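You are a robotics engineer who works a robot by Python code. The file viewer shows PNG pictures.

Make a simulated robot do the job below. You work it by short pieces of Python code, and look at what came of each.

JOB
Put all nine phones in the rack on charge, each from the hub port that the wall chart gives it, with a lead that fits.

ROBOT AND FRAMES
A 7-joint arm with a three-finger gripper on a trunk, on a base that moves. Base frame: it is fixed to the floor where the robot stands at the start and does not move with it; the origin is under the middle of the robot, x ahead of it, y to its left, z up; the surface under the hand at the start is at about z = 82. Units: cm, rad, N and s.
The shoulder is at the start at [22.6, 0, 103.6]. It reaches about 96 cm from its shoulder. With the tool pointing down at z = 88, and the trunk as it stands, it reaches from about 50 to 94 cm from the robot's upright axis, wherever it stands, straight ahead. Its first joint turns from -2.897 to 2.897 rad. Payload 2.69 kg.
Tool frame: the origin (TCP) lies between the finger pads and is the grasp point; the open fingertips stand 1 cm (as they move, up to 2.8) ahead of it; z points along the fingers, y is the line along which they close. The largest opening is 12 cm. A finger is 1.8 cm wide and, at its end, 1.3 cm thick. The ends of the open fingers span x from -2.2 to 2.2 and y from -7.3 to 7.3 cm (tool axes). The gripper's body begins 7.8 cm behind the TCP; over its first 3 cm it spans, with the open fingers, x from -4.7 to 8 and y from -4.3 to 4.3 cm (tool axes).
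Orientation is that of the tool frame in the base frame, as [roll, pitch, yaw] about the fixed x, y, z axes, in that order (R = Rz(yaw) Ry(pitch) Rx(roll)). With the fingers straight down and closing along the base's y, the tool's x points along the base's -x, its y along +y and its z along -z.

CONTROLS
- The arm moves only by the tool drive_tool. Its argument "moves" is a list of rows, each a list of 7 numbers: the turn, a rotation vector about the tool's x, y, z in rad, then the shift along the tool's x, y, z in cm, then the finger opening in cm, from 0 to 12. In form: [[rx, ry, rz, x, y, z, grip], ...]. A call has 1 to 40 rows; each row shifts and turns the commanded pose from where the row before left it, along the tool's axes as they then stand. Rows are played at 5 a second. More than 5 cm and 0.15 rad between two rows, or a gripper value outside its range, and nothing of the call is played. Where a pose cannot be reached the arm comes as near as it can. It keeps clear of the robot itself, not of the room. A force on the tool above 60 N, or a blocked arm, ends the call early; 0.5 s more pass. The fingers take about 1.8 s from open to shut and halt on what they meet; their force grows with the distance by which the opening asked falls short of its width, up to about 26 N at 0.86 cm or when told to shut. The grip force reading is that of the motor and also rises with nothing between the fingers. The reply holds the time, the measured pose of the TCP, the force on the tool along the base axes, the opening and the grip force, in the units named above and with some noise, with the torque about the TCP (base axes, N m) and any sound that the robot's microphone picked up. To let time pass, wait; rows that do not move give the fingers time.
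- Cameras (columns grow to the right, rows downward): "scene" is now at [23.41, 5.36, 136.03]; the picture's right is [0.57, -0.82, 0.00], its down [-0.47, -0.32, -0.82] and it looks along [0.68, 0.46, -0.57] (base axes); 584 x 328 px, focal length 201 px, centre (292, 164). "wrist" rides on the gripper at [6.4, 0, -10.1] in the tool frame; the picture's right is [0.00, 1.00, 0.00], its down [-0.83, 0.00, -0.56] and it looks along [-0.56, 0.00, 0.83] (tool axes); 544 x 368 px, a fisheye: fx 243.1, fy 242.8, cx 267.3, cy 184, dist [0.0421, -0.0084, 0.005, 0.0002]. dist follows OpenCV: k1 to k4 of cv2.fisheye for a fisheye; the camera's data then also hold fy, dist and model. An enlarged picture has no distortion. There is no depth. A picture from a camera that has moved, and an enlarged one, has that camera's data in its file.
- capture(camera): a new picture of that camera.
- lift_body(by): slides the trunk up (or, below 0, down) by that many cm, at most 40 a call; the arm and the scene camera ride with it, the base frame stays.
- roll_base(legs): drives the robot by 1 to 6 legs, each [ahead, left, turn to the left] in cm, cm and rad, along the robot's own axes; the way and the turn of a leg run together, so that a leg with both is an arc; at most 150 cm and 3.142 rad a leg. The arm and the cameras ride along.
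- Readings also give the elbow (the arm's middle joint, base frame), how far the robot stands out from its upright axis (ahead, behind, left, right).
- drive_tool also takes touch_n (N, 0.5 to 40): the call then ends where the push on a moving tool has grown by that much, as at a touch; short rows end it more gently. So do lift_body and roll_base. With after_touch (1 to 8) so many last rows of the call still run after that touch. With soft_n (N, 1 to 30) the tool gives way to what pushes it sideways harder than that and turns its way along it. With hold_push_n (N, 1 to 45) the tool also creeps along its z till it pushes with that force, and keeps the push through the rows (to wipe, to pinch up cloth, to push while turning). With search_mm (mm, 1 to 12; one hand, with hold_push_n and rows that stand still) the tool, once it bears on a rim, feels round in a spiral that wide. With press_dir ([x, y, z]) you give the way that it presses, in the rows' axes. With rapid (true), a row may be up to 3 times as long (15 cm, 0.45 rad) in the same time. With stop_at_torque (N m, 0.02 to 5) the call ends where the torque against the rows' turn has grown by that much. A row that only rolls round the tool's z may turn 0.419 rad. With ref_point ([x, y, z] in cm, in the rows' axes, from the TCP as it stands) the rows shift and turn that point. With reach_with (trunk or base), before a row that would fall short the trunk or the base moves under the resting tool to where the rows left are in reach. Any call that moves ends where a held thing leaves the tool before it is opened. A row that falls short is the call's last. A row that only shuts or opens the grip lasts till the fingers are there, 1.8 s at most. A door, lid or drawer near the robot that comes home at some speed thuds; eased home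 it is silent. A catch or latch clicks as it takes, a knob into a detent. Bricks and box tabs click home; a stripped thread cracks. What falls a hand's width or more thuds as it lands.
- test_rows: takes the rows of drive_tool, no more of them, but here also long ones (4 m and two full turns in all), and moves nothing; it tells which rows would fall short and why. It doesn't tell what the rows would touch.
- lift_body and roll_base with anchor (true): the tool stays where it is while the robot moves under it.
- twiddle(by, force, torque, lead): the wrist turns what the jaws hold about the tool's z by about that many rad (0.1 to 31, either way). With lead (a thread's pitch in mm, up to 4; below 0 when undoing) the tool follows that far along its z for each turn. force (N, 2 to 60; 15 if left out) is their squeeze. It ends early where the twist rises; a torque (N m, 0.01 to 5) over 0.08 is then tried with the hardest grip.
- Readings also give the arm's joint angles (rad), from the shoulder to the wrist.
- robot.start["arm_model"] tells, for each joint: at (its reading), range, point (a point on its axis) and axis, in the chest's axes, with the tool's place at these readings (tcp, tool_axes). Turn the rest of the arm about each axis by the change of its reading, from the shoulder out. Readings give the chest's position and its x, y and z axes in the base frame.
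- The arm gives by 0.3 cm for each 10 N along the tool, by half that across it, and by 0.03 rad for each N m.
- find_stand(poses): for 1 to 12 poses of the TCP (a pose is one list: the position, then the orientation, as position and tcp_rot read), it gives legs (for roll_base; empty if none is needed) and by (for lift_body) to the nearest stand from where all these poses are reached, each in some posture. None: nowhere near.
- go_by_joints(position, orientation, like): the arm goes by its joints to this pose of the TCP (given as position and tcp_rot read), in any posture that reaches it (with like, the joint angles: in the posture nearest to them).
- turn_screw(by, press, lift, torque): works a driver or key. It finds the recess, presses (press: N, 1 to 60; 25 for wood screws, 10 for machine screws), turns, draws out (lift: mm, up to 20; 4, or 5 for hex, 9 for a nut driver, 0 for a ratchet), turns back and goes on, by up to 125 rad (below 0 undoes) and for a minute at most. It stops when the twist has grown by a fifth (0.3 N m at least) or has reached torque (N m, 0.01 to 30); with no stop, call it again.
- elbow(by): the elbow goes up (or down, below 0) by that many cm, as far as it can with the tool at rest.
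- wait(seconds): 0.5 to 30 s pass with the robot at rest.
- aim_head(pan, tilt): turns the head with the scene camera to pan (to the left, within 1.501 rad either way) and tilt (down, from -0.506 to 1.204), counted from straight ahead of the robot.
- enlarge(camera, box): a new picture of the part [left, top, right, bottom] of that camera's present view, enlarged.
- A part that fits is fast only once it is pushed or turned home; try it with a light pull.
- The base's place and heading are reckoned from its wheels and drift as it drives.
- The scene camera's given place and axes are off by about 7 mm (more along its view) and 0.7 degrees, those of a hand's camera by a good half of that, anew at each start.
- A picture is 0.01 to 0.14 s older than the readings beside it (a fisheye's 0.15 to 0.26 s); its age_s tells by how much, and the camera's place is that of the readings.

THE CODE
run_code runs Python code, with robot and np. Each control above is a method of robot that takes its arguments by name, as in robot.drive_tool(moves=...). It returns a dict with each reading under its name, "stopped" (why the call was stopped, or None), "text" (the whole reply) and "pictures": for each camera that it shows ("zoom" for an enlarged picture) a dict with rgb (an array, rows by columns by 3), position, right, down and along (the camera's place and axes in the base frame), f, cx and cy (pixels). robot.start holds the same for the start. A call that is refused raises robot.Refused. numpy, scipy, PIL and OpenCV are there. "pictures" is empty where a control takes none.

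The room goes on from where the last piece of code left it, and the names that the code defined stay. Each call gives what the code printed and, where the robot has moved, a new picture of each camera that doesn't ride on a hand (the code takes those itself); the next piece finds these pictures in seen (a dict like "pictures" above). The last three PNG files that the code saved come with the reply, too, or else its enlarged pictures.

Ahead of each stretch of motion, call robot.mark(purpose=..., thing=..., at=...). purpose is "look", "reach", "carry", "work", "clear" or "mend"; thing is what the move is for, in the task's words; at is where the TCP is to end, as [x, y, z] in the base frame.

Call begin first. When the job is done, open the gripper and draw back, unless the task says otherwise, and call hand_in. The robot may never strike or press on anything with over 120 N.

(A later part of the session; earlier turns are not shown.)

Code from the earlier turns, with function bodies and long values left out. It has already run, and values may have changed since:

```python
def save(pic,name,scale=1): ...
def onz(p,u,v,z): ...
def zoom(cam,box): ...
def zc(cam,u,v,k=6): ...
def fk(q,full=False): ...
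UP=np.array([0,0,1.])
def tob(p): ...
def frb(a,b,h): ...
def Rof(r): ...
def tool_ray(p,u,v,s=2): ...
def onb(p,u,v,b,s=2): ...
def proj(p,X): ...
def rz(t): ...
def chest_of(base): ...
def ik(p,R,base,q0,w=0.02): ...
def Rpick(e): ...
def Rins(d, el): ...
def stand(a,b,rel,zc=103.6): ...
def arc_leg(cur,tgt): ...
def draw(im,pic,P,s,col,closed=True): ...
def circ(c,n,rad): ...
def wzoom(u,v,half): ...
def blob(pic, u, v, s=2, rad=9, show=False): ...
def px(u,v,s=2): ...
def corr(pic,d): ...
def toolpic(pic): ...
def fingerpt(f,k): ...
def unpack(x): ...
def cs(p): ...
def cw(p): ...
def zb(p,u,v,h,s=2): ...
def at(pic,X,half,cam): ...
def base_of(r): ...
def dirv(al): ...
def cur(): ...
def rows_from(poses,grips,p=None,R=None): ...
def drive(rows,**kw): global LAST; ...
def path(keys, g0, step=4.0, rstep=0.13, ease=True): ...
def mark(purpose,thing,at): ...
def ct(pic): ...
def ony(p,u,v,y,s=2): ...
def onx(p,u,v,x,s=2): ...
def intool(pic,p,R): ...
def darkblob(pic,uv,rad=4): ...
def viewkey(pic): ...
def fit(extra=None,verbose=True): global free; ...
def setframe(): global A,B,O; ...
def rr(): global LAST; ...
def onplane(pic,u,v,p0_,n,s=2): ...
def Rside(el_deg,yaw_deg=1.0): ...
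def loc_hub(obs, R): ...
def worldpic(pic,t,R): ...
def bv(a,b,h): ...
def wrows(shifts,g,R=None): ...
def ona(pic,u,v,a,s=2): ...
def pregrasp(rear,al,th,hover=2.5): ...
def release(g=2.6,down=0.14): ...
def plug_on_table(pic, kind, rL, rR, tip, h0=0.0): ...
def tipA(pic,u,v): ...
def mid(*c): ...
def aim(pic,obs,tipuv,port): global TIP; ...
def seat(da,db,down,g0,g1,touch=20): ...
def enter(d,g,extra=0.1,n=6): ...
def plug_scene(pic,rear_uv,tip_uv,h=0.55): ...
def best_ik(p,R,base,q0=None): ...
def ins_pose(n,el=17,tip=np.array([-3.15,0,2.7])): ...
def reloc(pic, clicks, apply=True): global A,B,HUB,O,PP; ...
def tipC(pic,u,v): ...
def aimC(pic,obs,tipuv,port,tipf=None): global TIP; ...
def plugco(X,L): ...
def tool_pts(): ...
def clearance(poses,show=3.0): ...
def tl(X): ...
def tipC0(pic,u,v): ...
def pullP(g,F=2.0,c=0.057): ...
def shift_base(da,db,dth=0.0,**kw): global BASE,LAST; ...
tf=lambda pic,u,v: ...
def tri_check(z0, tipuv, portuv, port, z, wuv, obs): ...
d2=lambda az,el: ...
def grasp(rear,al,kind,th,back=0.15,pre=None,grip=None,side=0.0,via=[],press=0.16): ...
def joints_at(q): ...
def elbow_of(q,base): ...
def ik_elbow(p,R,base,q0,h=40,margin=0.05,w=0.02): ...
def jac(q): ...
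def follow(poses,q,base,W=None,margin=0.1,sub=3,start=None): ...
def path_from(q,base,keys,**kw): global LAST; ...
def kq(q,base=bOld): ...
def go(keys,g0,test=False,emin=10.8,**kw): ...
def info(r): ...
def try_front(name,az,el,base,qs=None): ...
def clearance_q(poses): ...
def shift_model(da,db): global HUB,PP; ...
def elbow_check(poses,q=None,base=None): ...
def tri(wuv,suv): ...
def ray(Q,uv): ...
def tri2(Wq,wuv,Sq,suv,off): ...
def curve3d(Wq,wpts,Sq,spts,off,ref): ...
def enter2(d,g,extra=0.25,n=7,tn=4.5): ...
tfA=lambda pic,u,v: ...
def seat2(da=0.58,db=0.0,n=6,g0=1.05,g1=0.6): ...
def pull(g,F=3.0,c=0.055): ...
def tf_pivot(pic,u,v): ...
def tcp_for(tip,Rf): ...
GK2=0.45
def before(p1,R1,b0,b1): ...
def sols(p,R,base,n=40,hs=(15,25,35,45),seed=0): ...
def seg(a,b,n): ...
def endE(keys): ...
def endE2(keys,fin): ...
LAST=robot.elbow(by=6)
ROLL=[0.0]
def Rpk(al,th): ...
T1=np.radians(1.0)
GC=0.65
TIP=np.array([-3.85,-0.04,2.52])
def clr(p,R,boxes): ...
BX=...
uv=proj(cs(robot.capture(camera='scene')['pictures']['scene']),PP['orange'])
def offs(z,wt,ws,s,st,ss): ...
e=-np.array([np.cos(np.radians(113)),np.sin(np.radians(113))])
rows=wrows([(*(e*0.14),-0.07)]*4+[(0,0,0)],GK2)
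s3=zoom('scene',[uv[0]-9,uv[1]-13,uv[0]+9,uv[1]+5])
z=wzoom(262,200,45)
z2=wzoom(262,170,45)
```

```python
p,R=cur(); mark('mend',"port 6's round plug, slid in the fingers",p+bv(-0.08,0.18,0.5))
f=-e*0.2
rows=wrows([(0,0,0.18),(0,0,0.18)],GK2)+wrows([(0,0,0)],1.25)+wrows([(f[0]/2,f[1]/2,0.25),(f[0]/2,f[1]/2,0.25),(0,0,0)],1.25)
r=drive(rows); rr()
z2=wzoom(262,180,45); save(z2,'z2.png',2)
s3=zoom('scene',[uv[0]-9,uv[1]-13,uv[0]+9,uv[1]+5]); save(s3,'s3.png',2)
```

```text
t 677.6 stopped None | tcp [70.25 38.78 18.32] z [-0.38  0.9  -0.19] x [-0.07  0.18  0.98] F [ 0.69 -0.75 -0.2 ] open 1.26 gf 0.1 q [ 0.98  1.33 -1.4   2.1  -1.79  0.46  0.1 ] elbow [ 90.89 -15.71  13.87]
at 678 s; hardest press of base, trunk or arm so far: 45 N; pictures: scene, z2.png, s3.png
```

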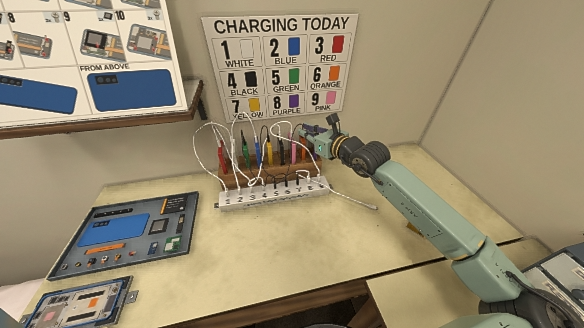

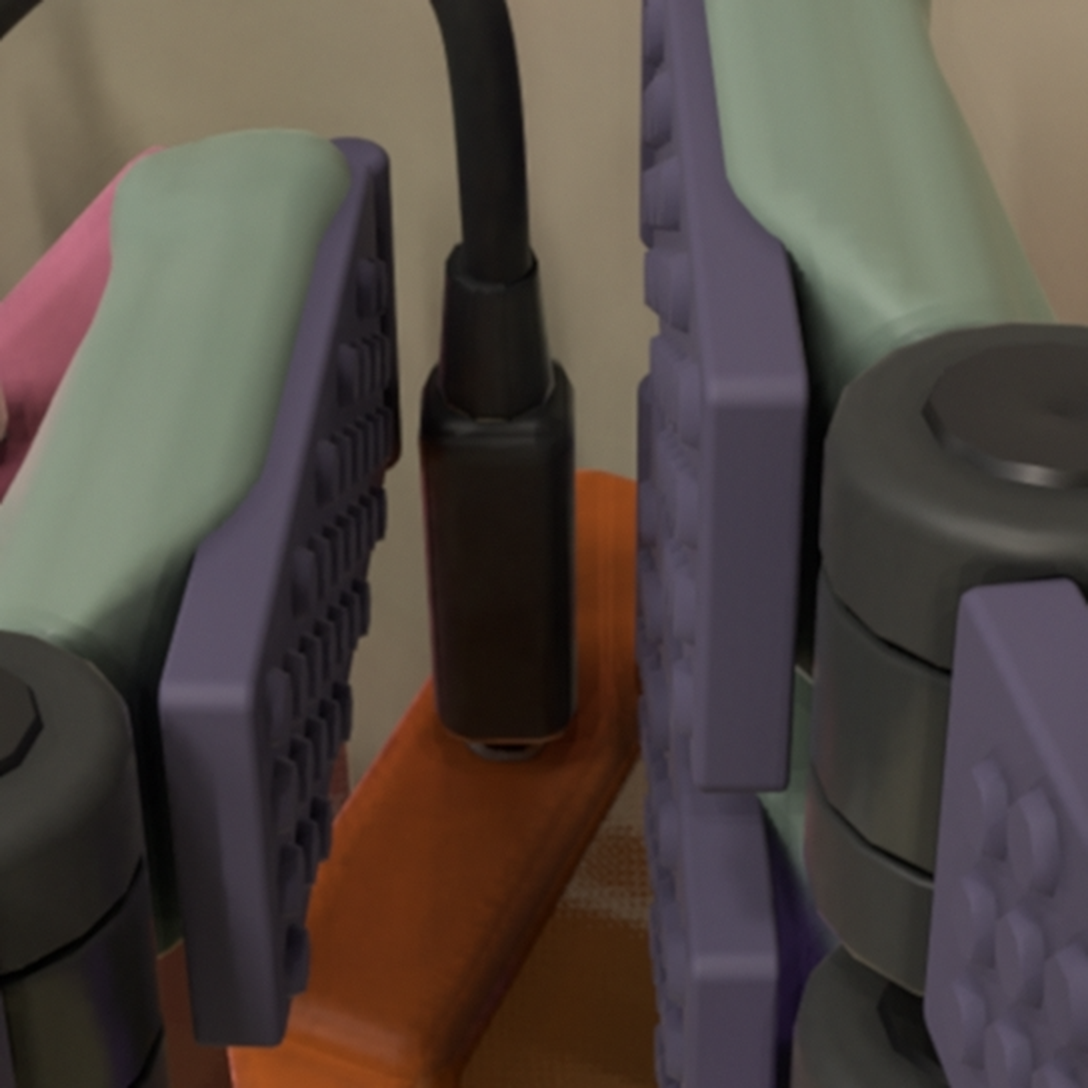

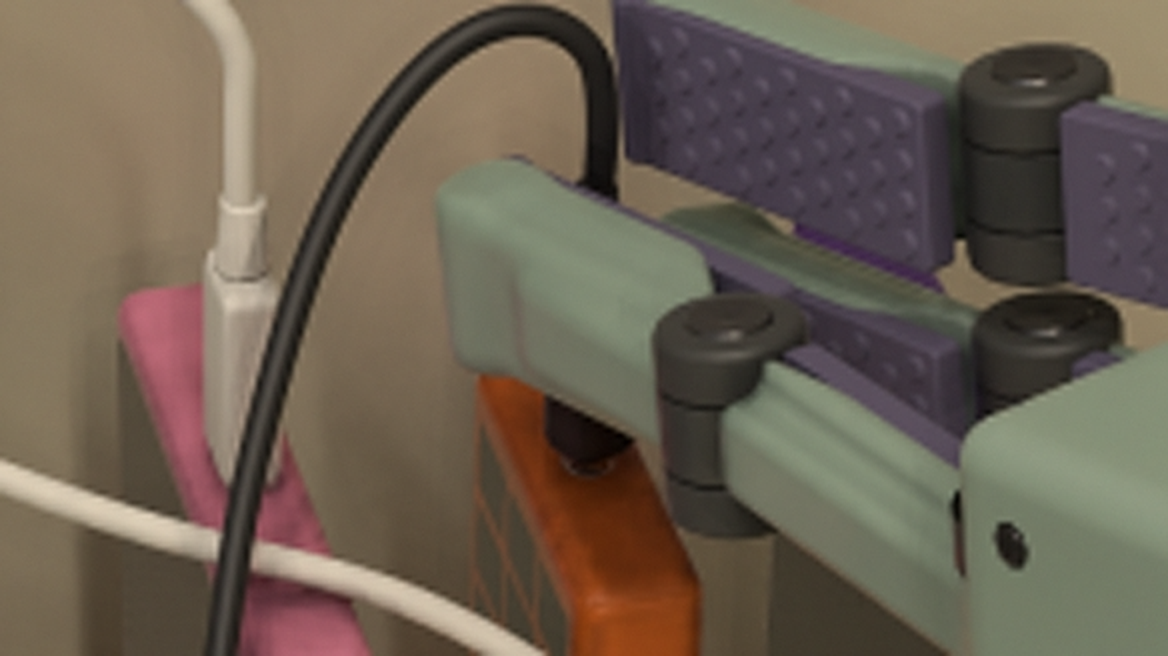

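```python
p,R=cur(); mark('work','press the round plug home in the orange phone',p+bv(0,0,-0.4))
r=drive([[0,0,0,*(R.T@bv(0,0,-0.05)+np.array([0,-0.08,0])),0.25],[0,0,0,0,0,0,0.25],[0,0,0,0,0,0,0.25],[0,0,0,0,0,0,0.25]])
r=drive(wrows([(0,0,-0.13)]*6+[(0,0,0)],0.25),touch_n=11.0); rr(); info(LAST)
z2=wzoom(262,180,45); save(z2,'z2.png',2)
s3=zoom('scene',[uv[0]-9,uv[1]-13,uv[0]+9,uv[1]+5]); save(s3,'s3.png',2)
```

```text
t 679.5 stopped None | tcp [70.14 38.53 18.2 ] z [-0.38  0.9  -0.19] x [-0.07  0.17  0.98] F [1.42 0.74 2.2 ] open 0.81 gf 20.8 q [ 0.98  1.33 -1.4   2.11 -1.8   0.46  0.1 ] elbow [ 91.04 -15.72  13.69]
    ['mean force: [0.36, 0.29, 2.65]']
t 681.1 stopped None | tcp [70.23 38.51 18.23] z [-0.38  0.91 -0.18] x [-0.07  0.16  0.98] F [ 0.14 -0.03 12.3 ] open 0.81 gf 20.6 q [ 0.98  1.32 -1.41  2.11 -1.81  0.45  0.09] elbow [ 90.87 -15.71  13.07]
    ['heard: snap']
t 681.6 stopped None | tcp [70.23 38.51 18.23] z [-0.38  0.91 -0.18] x [-0.07  0.16  0.98] F [-0.84  0.43 12.7 ] open 0.81 gf 21.1 q [ 0.99  1.32 -1.41  2.11 -1.81  0.45  0.09] elbow [ 90.94 -15.62  13.26]
    ['mean force: [0.41, -0.21, 12.22]']
at 682 s; hardest press of base, trunk or arm so far: 45 N; pictures: scene, z2.png, s3.png
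```

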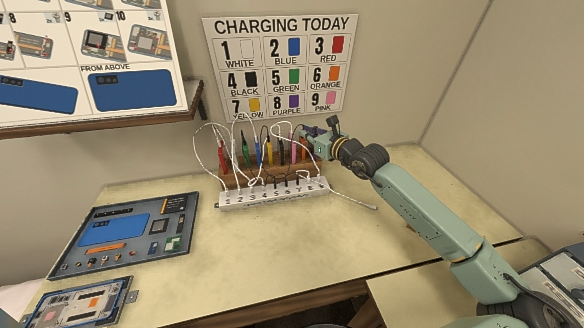

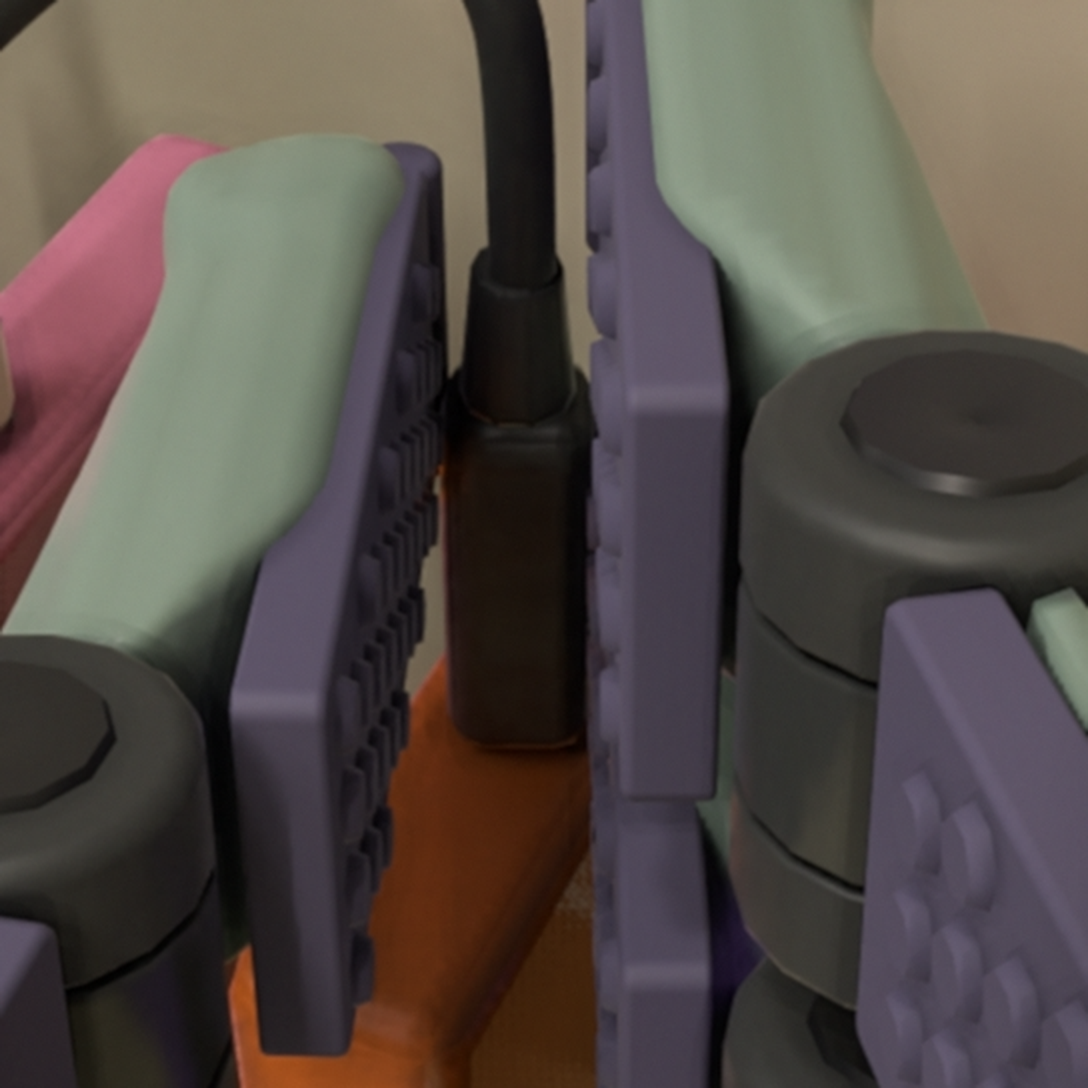

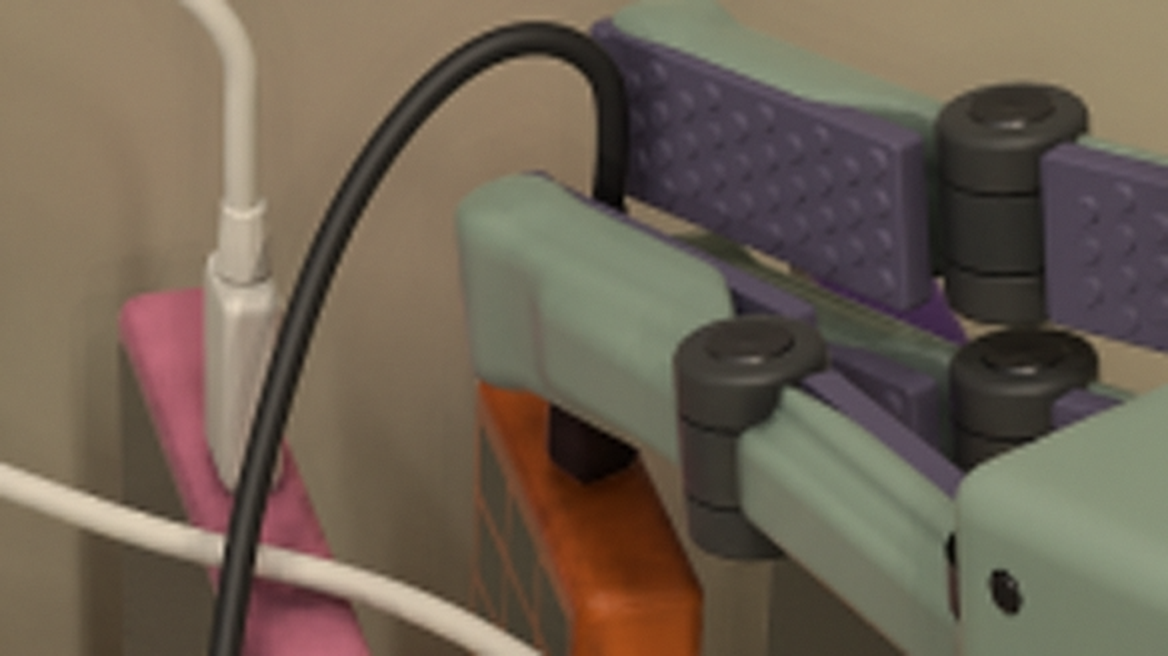

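```python
r=pullP(0.25,F=1.3); rr(); info(LAST)
z2=wzoom(262,180,45); save(z2,'z2.png',2)
s3=zoom('scene',[uv[0]-9,uv[1]-13,uv[0]+9,uv[1]+5]); save(s3,'s3.png',2)
s4=zoom('scene',[300,165,400,235]); save(s4,'s4.png',2)
```

```text
t 682.7 stopped None | tcp [70.11 38.52 18.35] z [-0.38  0.9  -0.19] x [-0.08  0.18  0.98] F [-0.94 -0.57 -0.2 ] open 0.81 gf 21.1 q [ 0.98  1.33 -1.4   2.11 -1.8   0.47  0.1 ] elbow [ 91.21 -15.62  13.38]
    ['mean force: [-0.3, 0.36, -0.35]']
t 683.2 stopped None | tcp [70.11 38.52 18.36] z [-0.38  0.9  -0.19] x [-0.08  0.18  0.98] F [ 0.51  1.48 -0.8 ] open 0.81 gf 20.8 q [ 0.98  1.33 -1.4   2.11 -1.8   0.47  0.1 ] elbow [ 91.   -15.68  14.17]
    ['mean force: [0.16, -0.41, -0.35]']
at 683 s; hardest press of base, trunk or arm so far: 45 N; pictures: scene, z2.png, s3.png, s4.png
```

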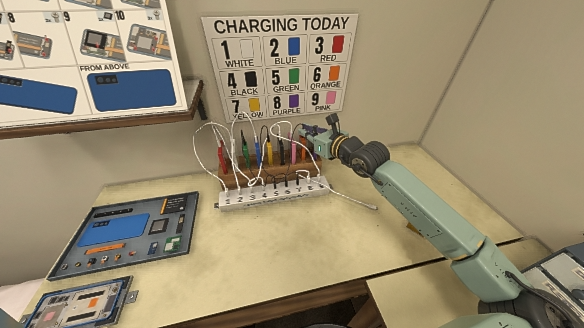

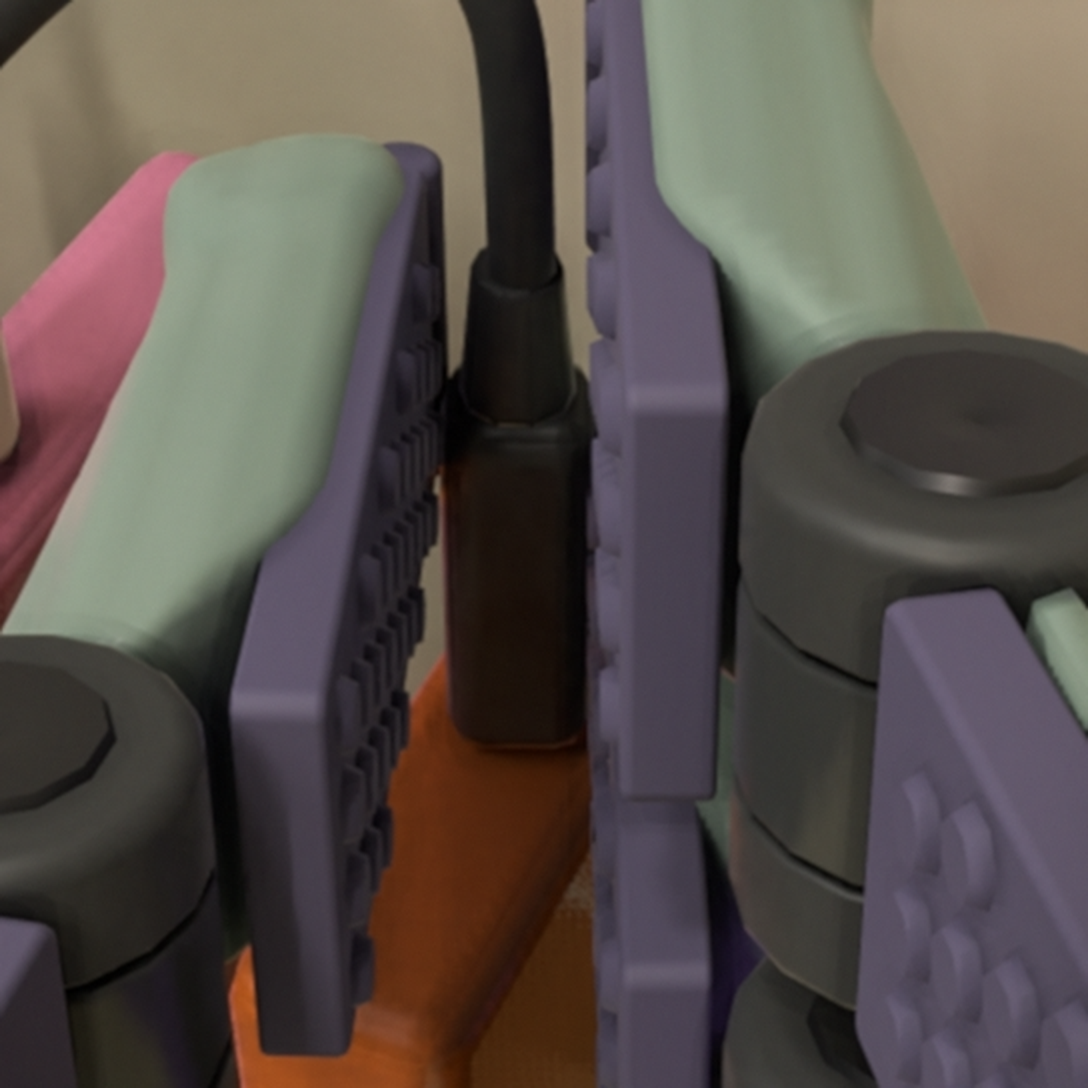

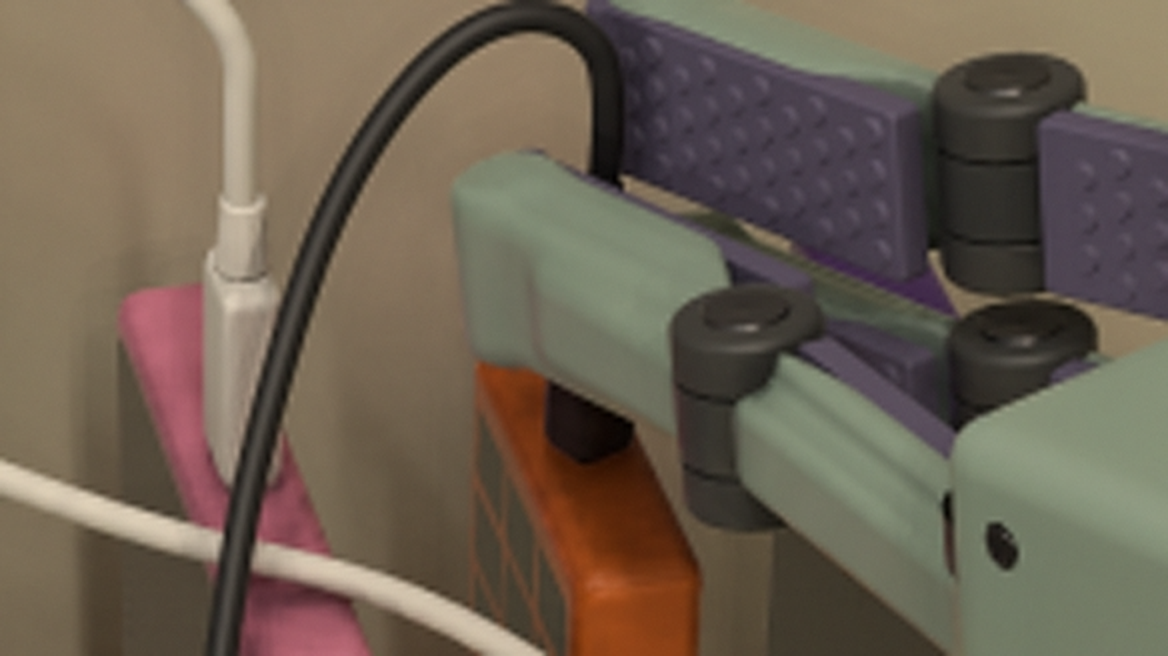

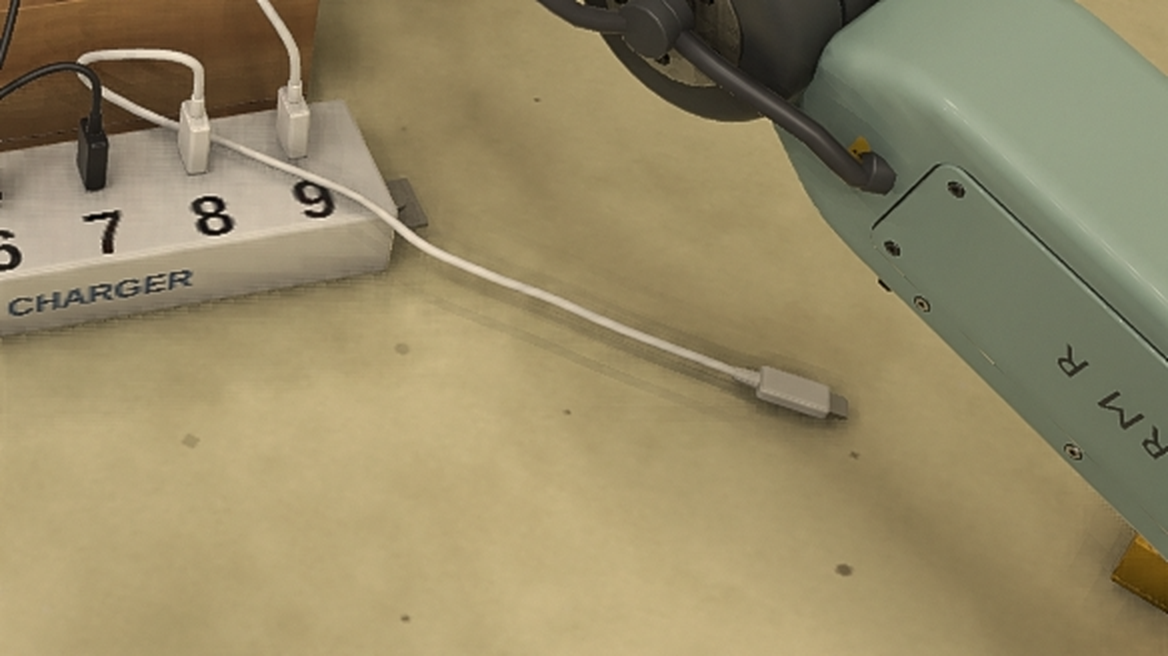

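```python
p,R=cur(); mark('clear','the plug just seated in the orange phone',p-3*R[:,2]+2*UP)
r=drive(wrows([(0,0,-0.22)],0.25)+wrows([(0,0,0),(0,0,0)],1.7))
s5=zoom('scene',[360,197,384,213]); save(s5,'s5.png',2)
s3=zoom('scene',[uv[0]-9,uv[1]-13,uv[0]+9,uv[1]+5]); save(s3,'s3.png',2)
```

```text
t 684.1 stopped None | tcp [70.2  38.53 18.08] z [-0.38  0.9  -0.19] x [-0.08  0.18  0.98] F [ 0.87 -0.29 -0.1 ] open 1.73 gf 0.1 q [ 0.98  1.33 -1.4   2.1  -1.8   0.46  0.09] elbow [ 90.66 -15.91  13.59]
    ['mean force: [0.11, -0.29, -0.07]']
at 684 s; hardest press of base, trunk or arm so far: 45 N; pictures: scene, s5.png, s3.png
```

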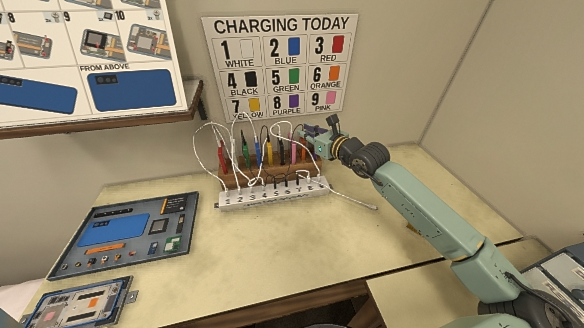

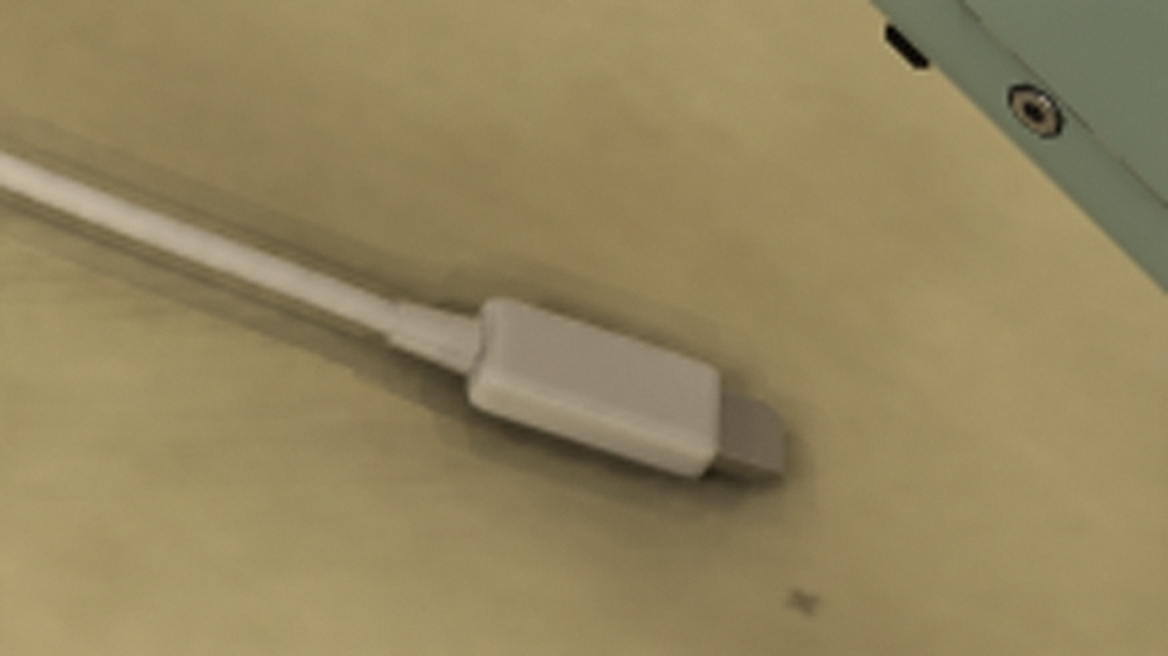

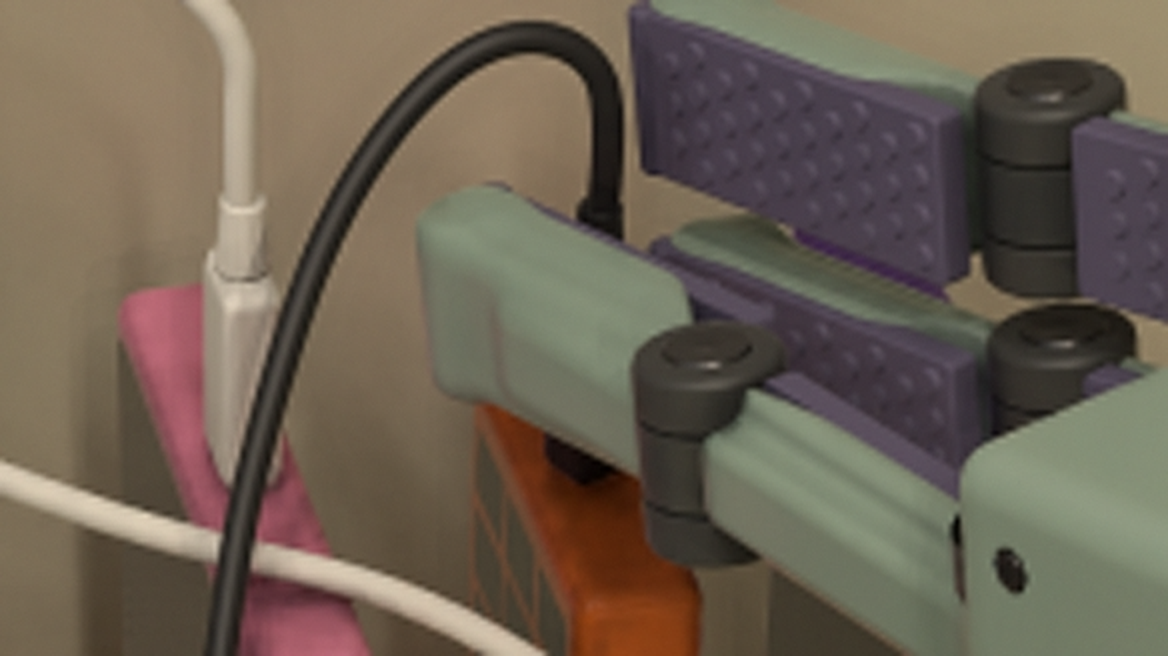

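```python
rear8,al8=plug_scene(s5,(490,338),(783,448),0.6)
print(T1, ROLL)
pg,Rg=pregrasp(rear8,al8,T1,hover=2.2); print(tob(pg))
p,R=cur()
keys=[(p-3.5*R[:,2]+1.2*UP,R,1.7),(frb(76,28,22),d2(120,30),1.8),(frb(84,21.5,15),d2(138,72),1.9),(pg+2*UP,Rg,1.9),(pg,Rg,1.9)]
rows=go(keys,1.7,test=True,step=3.5,rstep=0.12)
```

```text
rear [86.41 19.43  0.6 ] tip [88.66 17.68  0.45] len 2.85 az -37.8
0.017453292519943295 [0.0]
[86.26 19.55  4.96]
clearance {'phones': (0.5, 0), 'table': (2.2, 15)} of 16
 elbow min h 14.1 (row 0) max a 92 end [ 91.03 -15.99  29.56] q [ 0.99  1.79 -1.56  1.87 -1.37  1.53 -0.67] min limit gap [1.69 0.35 1.01 0.4  1.11 0.45 2.3 ] err 0.01
 elbow min h 14.1 (row 0) max a 92 end [ 91.03 -15.99  29.56] q [ 0.99  1.79 -1.56  1.87 -1.37  1.53 -0.67] min limit gap [1.69 0.35 1.01 0.4  1.11 0.45 2.3 ] err 0.01
16 rows; test: every row is in reach
at 684 s; hardest press of base, trunk or arm so far: 45 N; pictures: scene
```

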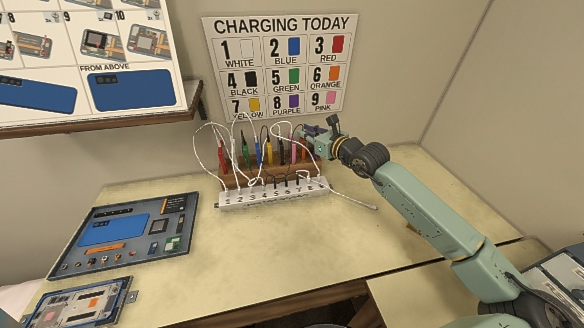

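```python
mark('reach',"port 8's small plug",pg-2.2*UP)
r=go(keys,1.7,step=3.5,rstep=0.12); rr()
z=wzoom(262,160,45); save(z,'z.png',2)
s1=zoom('scene',[255,105,355,215]); save(s1,'s1.png',2)
```

```text
clearance {'phones': (0.5, 0), 'table': (2.2, 15)} of 16
 elbow min h 14.1 (row 0) max a 92 end [ 91.03 -15.99  29.56] q [ 0.99  1.79 -1.56  1.87 -1.37  1.53 -0.67] min limit gap [1.69 0.35 1.01 0.4  1.11 0.45 2.3 ] err 0.01
 elbow min h 14.1 (row 0) max a 92 end [ 91.03 -15.99  29.56] q [ 0.99  1.79 -1.56  1.87 -1.37  1.53 -0.67] min limit gap [1.69 0.35 1.01 0.4  1.11 0.45 2.3 ] err 0.01
16 rows; test: every row is in reach
t 687.8 stopped None | tcp [86.11 19.59  5.05] z [ 0.01 -0.01 -1.  ] x [-0.79  0.61 -0.01] F [ 0.6  -0.81 -0.3 ] open 1.83 gf 0.1 q [ 0.99  1.8  -1.56  1.87 -1.36  1.53 -0.67] elbow [ 90.8  -16.04  29.78]
at 688 s; hardest press of base, trunk or arm so far: 45 N; pictures: scene, z.png, s1.png
```

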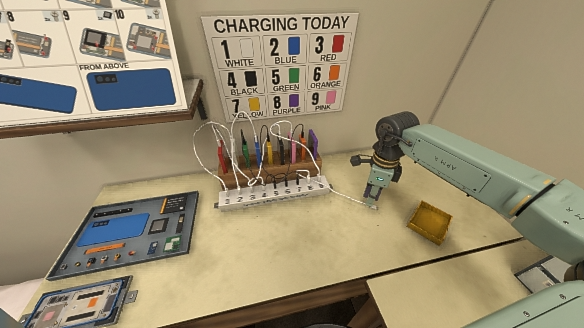

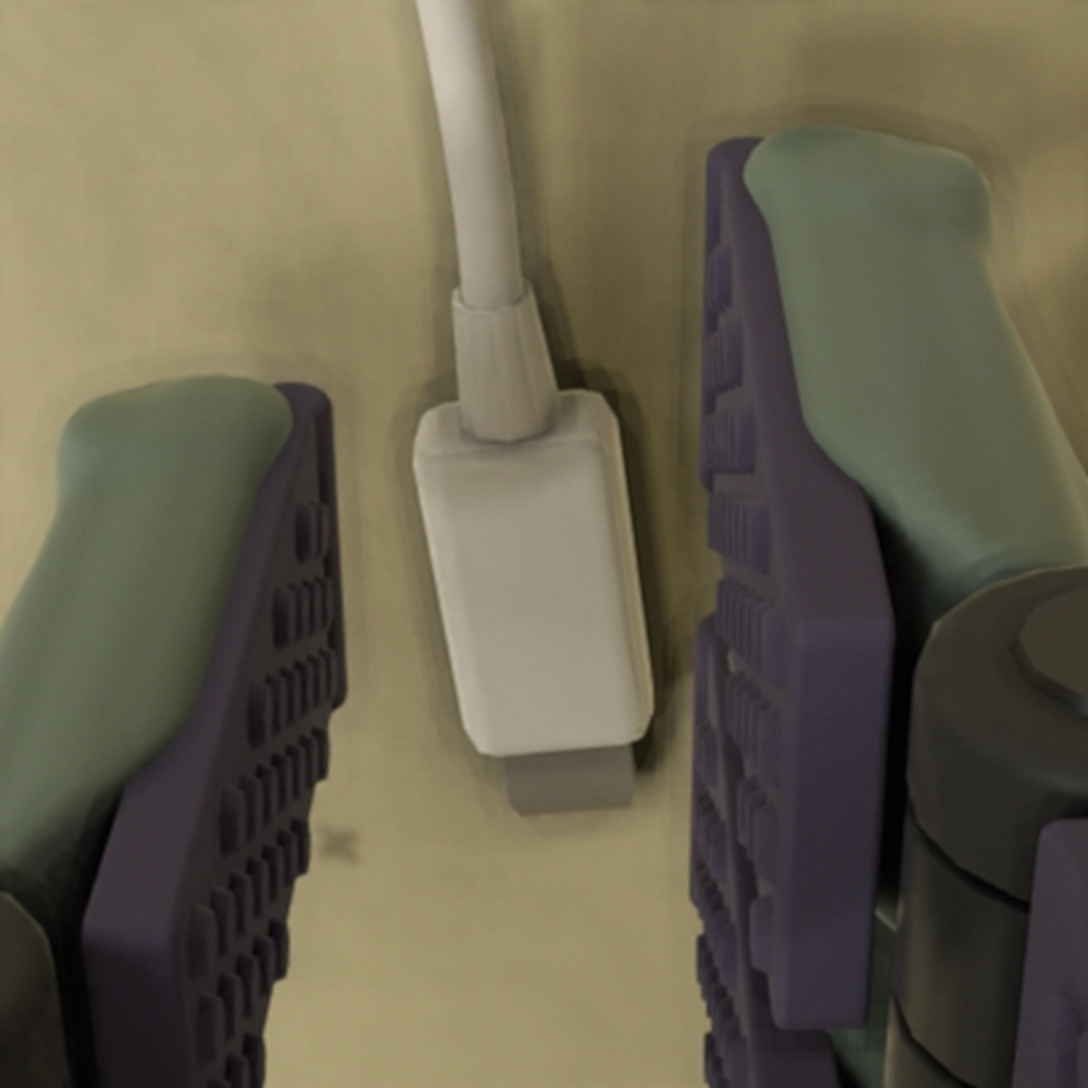

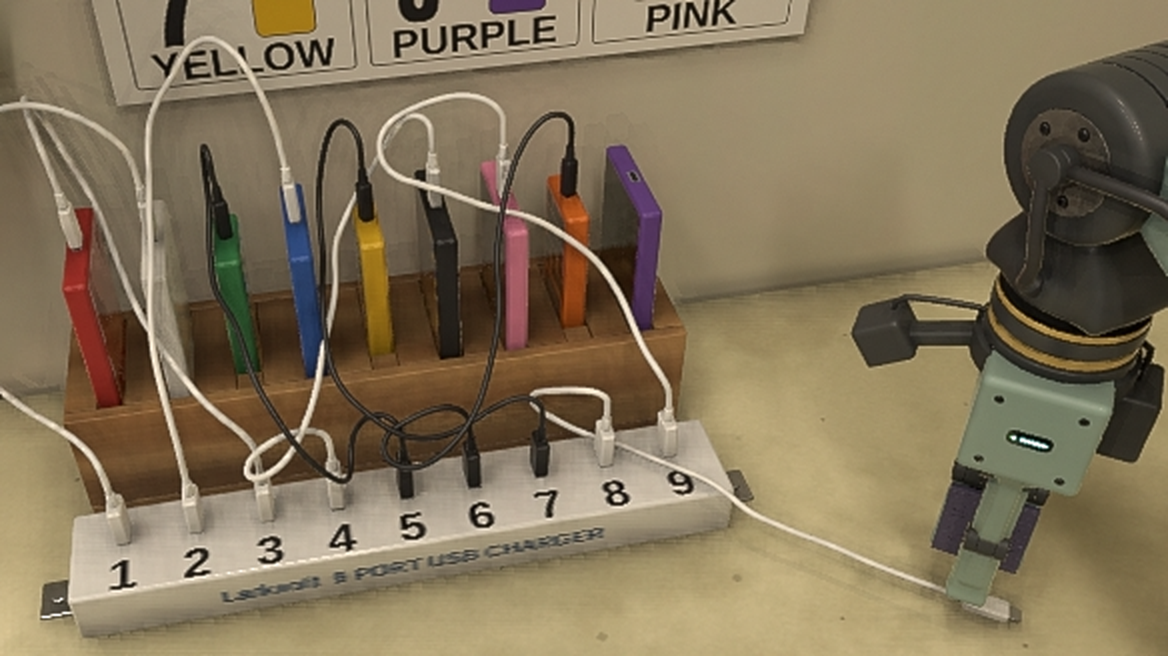

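```python
rearW,alW=plug_on_table(z,'C',(414,460),(619,438),(576,810))
r=grasp(rearW,alW,'C',T1,back=0.1,pre=1.8,grip=GC,press=0.18)
z=wzoom(262,200,45); save(z,'z.png',2)
z2=wzoom(262,200,26); save(z2,'z2.png',2)
```

```text
width 1.19 length 2.69 rear [86.31 19.31  0.  ] azimuth -30.4 in tool [-0.25 -0.09  5.09]
t 692.8 stopped None | tcp [86.34 19.33  2.79] z [ 0.02 -0.01 -1.  ] x [-0.86  0.51 -0.02] F [-0.48 -0.76  1.4 ] open 1.24 gf 11.6 q [ 0.99  1.77 -1.59  1.89 -1.41  1.51 -0.79] elbow [ 91.07 -16.15  28.41]
    ['mean force: [0.01, -0.12, -0.11]', 'a touch in row 8; it went on from row 12']
at 693 s; hardest press of base, trunk or arm so far: 45 N; pictures: scene, z.png, z2.png
```

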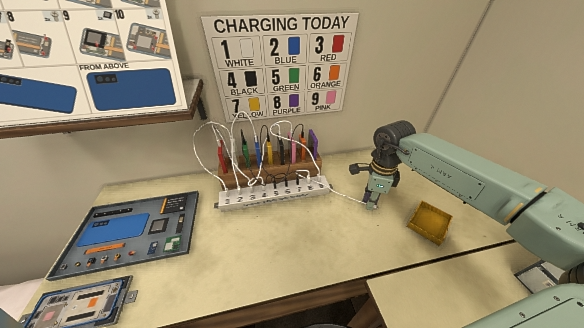

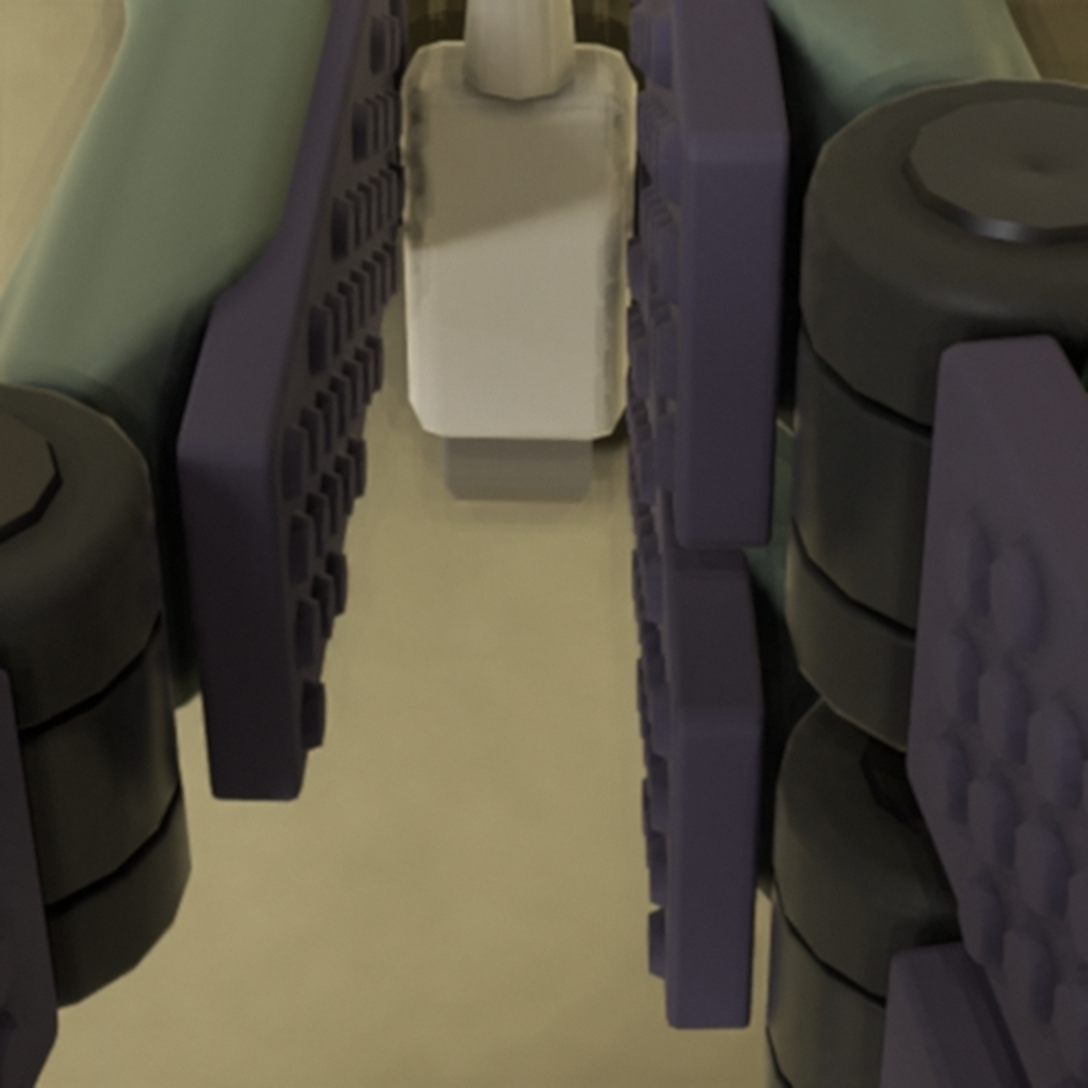

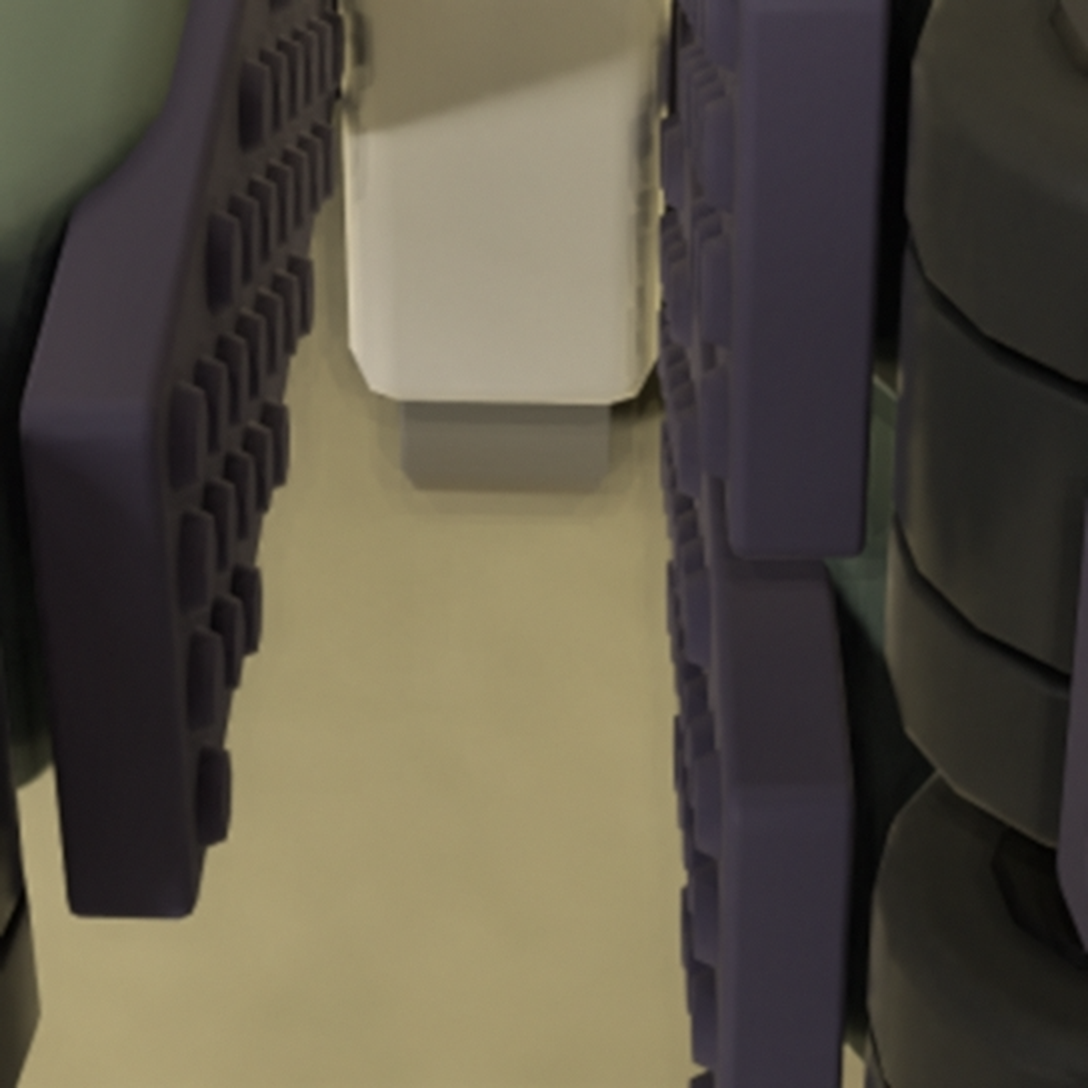

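```python
print('prev TIP',TIP)
cz=ct(z); cz2=ct(z2)
for zz in (2.1,2.2,2.3,2.4,2.5,2.6,2.7):
    a=onz(cz,*px(402,100),zz); b=onz(cz,*px(638,100),zz); c=onz(cz2,*px(350,345),zz); d_=onz(cz2,*px(660,345),zz); t1=onz(cz2,*px(403,430),zz); t2=onz(cz2,*px(610,430),zz)
    print(zz,'rear w %.3f x %.2f | front w %.3f x %.2f | metal w %.3f'%(np.linalg.norm(a-b),a[0],np.linalg.norm(c-d_),c[0],np.linalg.norm(t1-t2)))
print(onz(cz2,*px(507,490),2.52))
s5=zoom('scene',[358,193,386,215]); save(s5,'s5.png',2)
z3=wzoom(262,165,30); save(z3,'z3.png',2)
```

```text
prev TIP [-3.85 -0.04  2.52]
2.1 rear w 1.164 x 0.09 | front w 1.153 x -1.70 | metal w 0.781
2.2 rear w 1.174 x 0.04 | front w 1.162 x -1.77 | metal w 0.787
2.3 rear w 1.183 x -0.02 | front w 1.172 x -1.84 | metal w 0.794
2.4 rear w 1.193 x -0.08 | front w 1.181 x -1.92 | metal w 0.800
2.5 rear w 1.202 x -0.13 | front w 1.190 x -1.99 | metal w 0.806
2.6 rear w 1.211 x -0.19 | front w 1.200 x -2.06 | metal w 0.813
2.7 rear w 1.221 x -0.24 | front w 1.209 x -2.13 | metal w 0.819
[-2.69 -0.03  2.52]
at 693 s; hardest press of base, trunk or arm so far: 45 N; pictures: s5.png, z3.png
```

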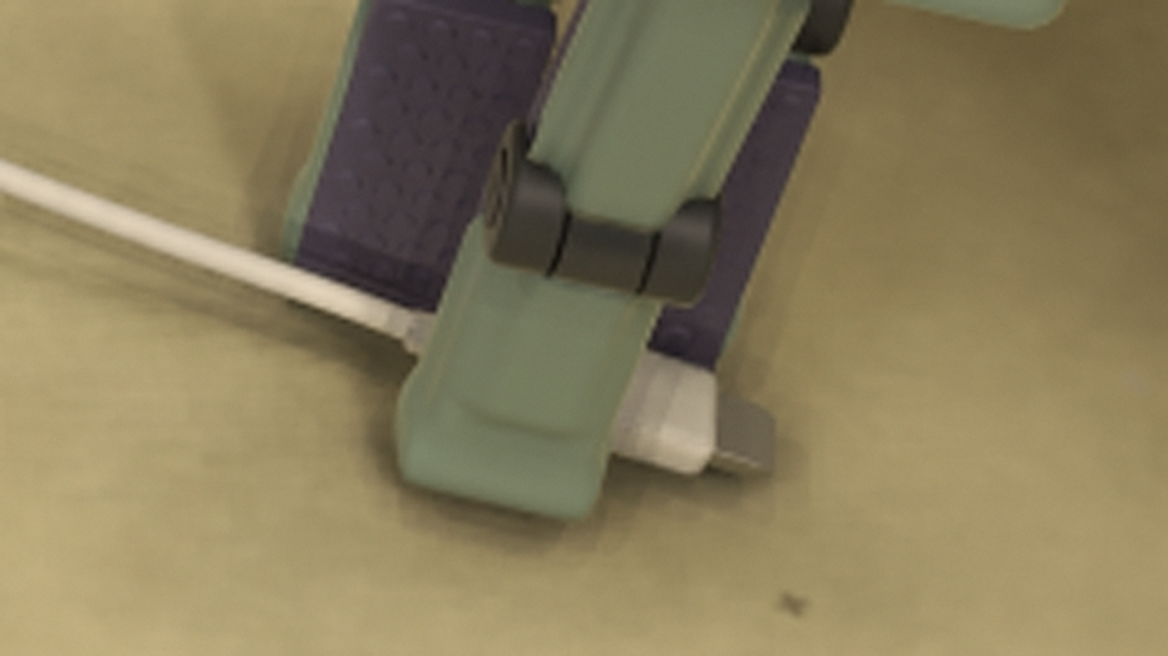

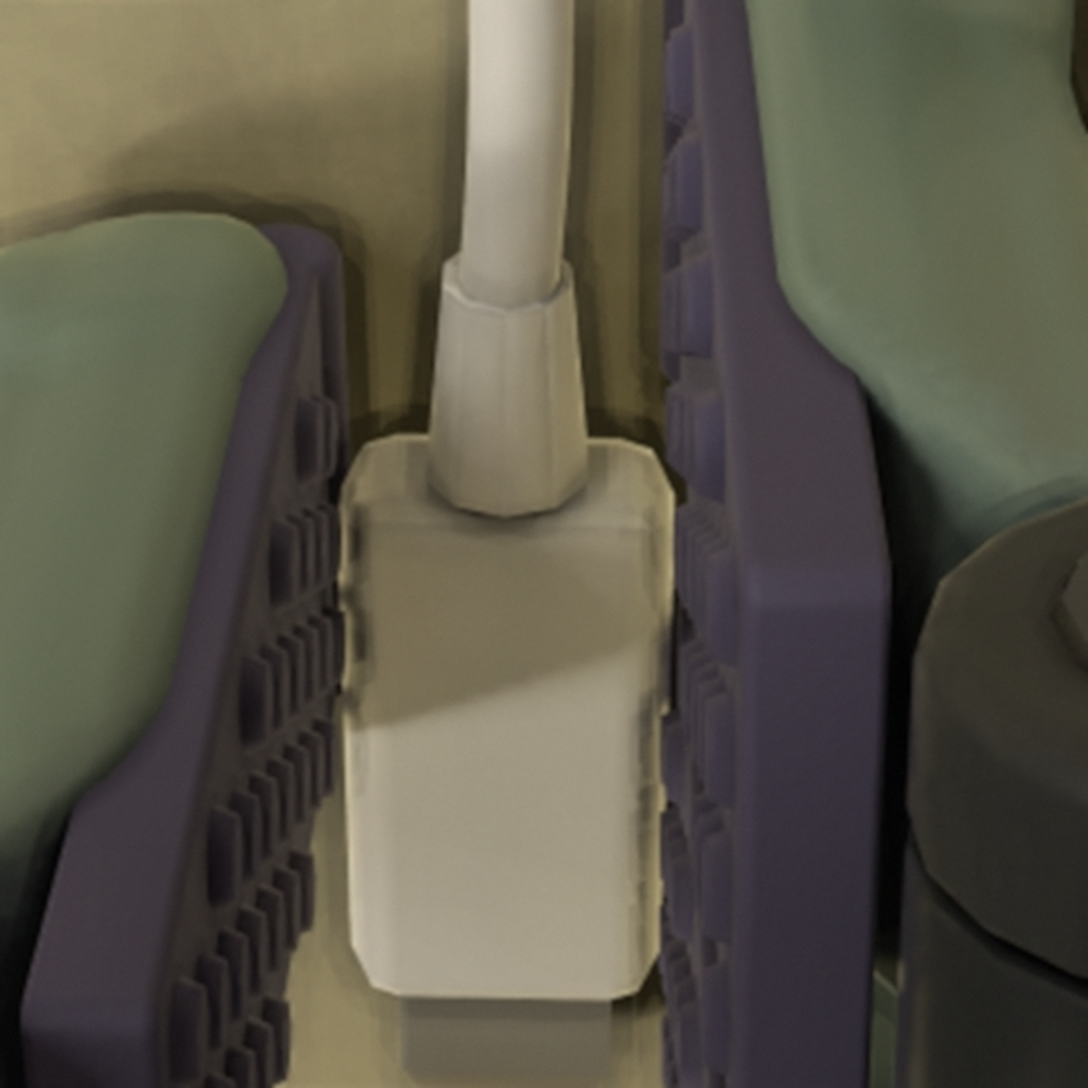

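```python
TIP=onz(cz2,*px(507,490),2.52)+np.array([0,0,0.07]); print(TIP)
p,R=cur()
Rf=Rside(12,0.3); pf=tcp_for((73.1,40.4,15.78+1.6),Rf); print(tob(pf))
keys8=[(p+1.0*UP,R,GC),(frb(85.3,20.2,6.5),R,GC),(frb(82,25,16),d2(155,66),GC),(frb(79,32,23),d2(168,36),GC),(pf+bv(1.2,-2.0,1.2),d2(177,17),GC),(pf,Rf,GC)]
rows=go(keys8,GC,test=True,step=2.0,rstep=0.075)
print(clr(tcp_for((73.1,40.4,15.78-0.66),Rf),Rf,{'purple':BX['purple'],'orangeplug':([68.8,39.9,15],[69.9,40.9,23])}))
```

```text
[-2.69 -0.03  2.59]
[75.07 40.42 20.55]
clearance {'wall': (2.1, 23), 'phones': (2.0, 23), 'table': (1.0, 0)} of 24
 elbow min h 21.2 (row 20) max a 91 end [81.22  8.24 24.69] q [ 0.24  1.68 -1.77  0.5  -0.    1.94 -1.66] min limit gap [1.87 0.35 0.79 0.47 1.47 0.06 1.35] err 0.06
 elbow min h 21.5 (row 19) max a 91 end [82.49  6.99 23.95] q [ 0.29  1.64 -1.58  0.53 -0.17  1.9  -1.6 ] min limit gap [1.87 0.35 0.67 0.49 1.47 0.1  1.31] err 1.50
24 rows; test: every row is in reach
{'purple': -0.23, 'orangeplug': 2.03}
at 693 s; hardest press of base, trunk or arm so far: 45 N; pictures: scene
```

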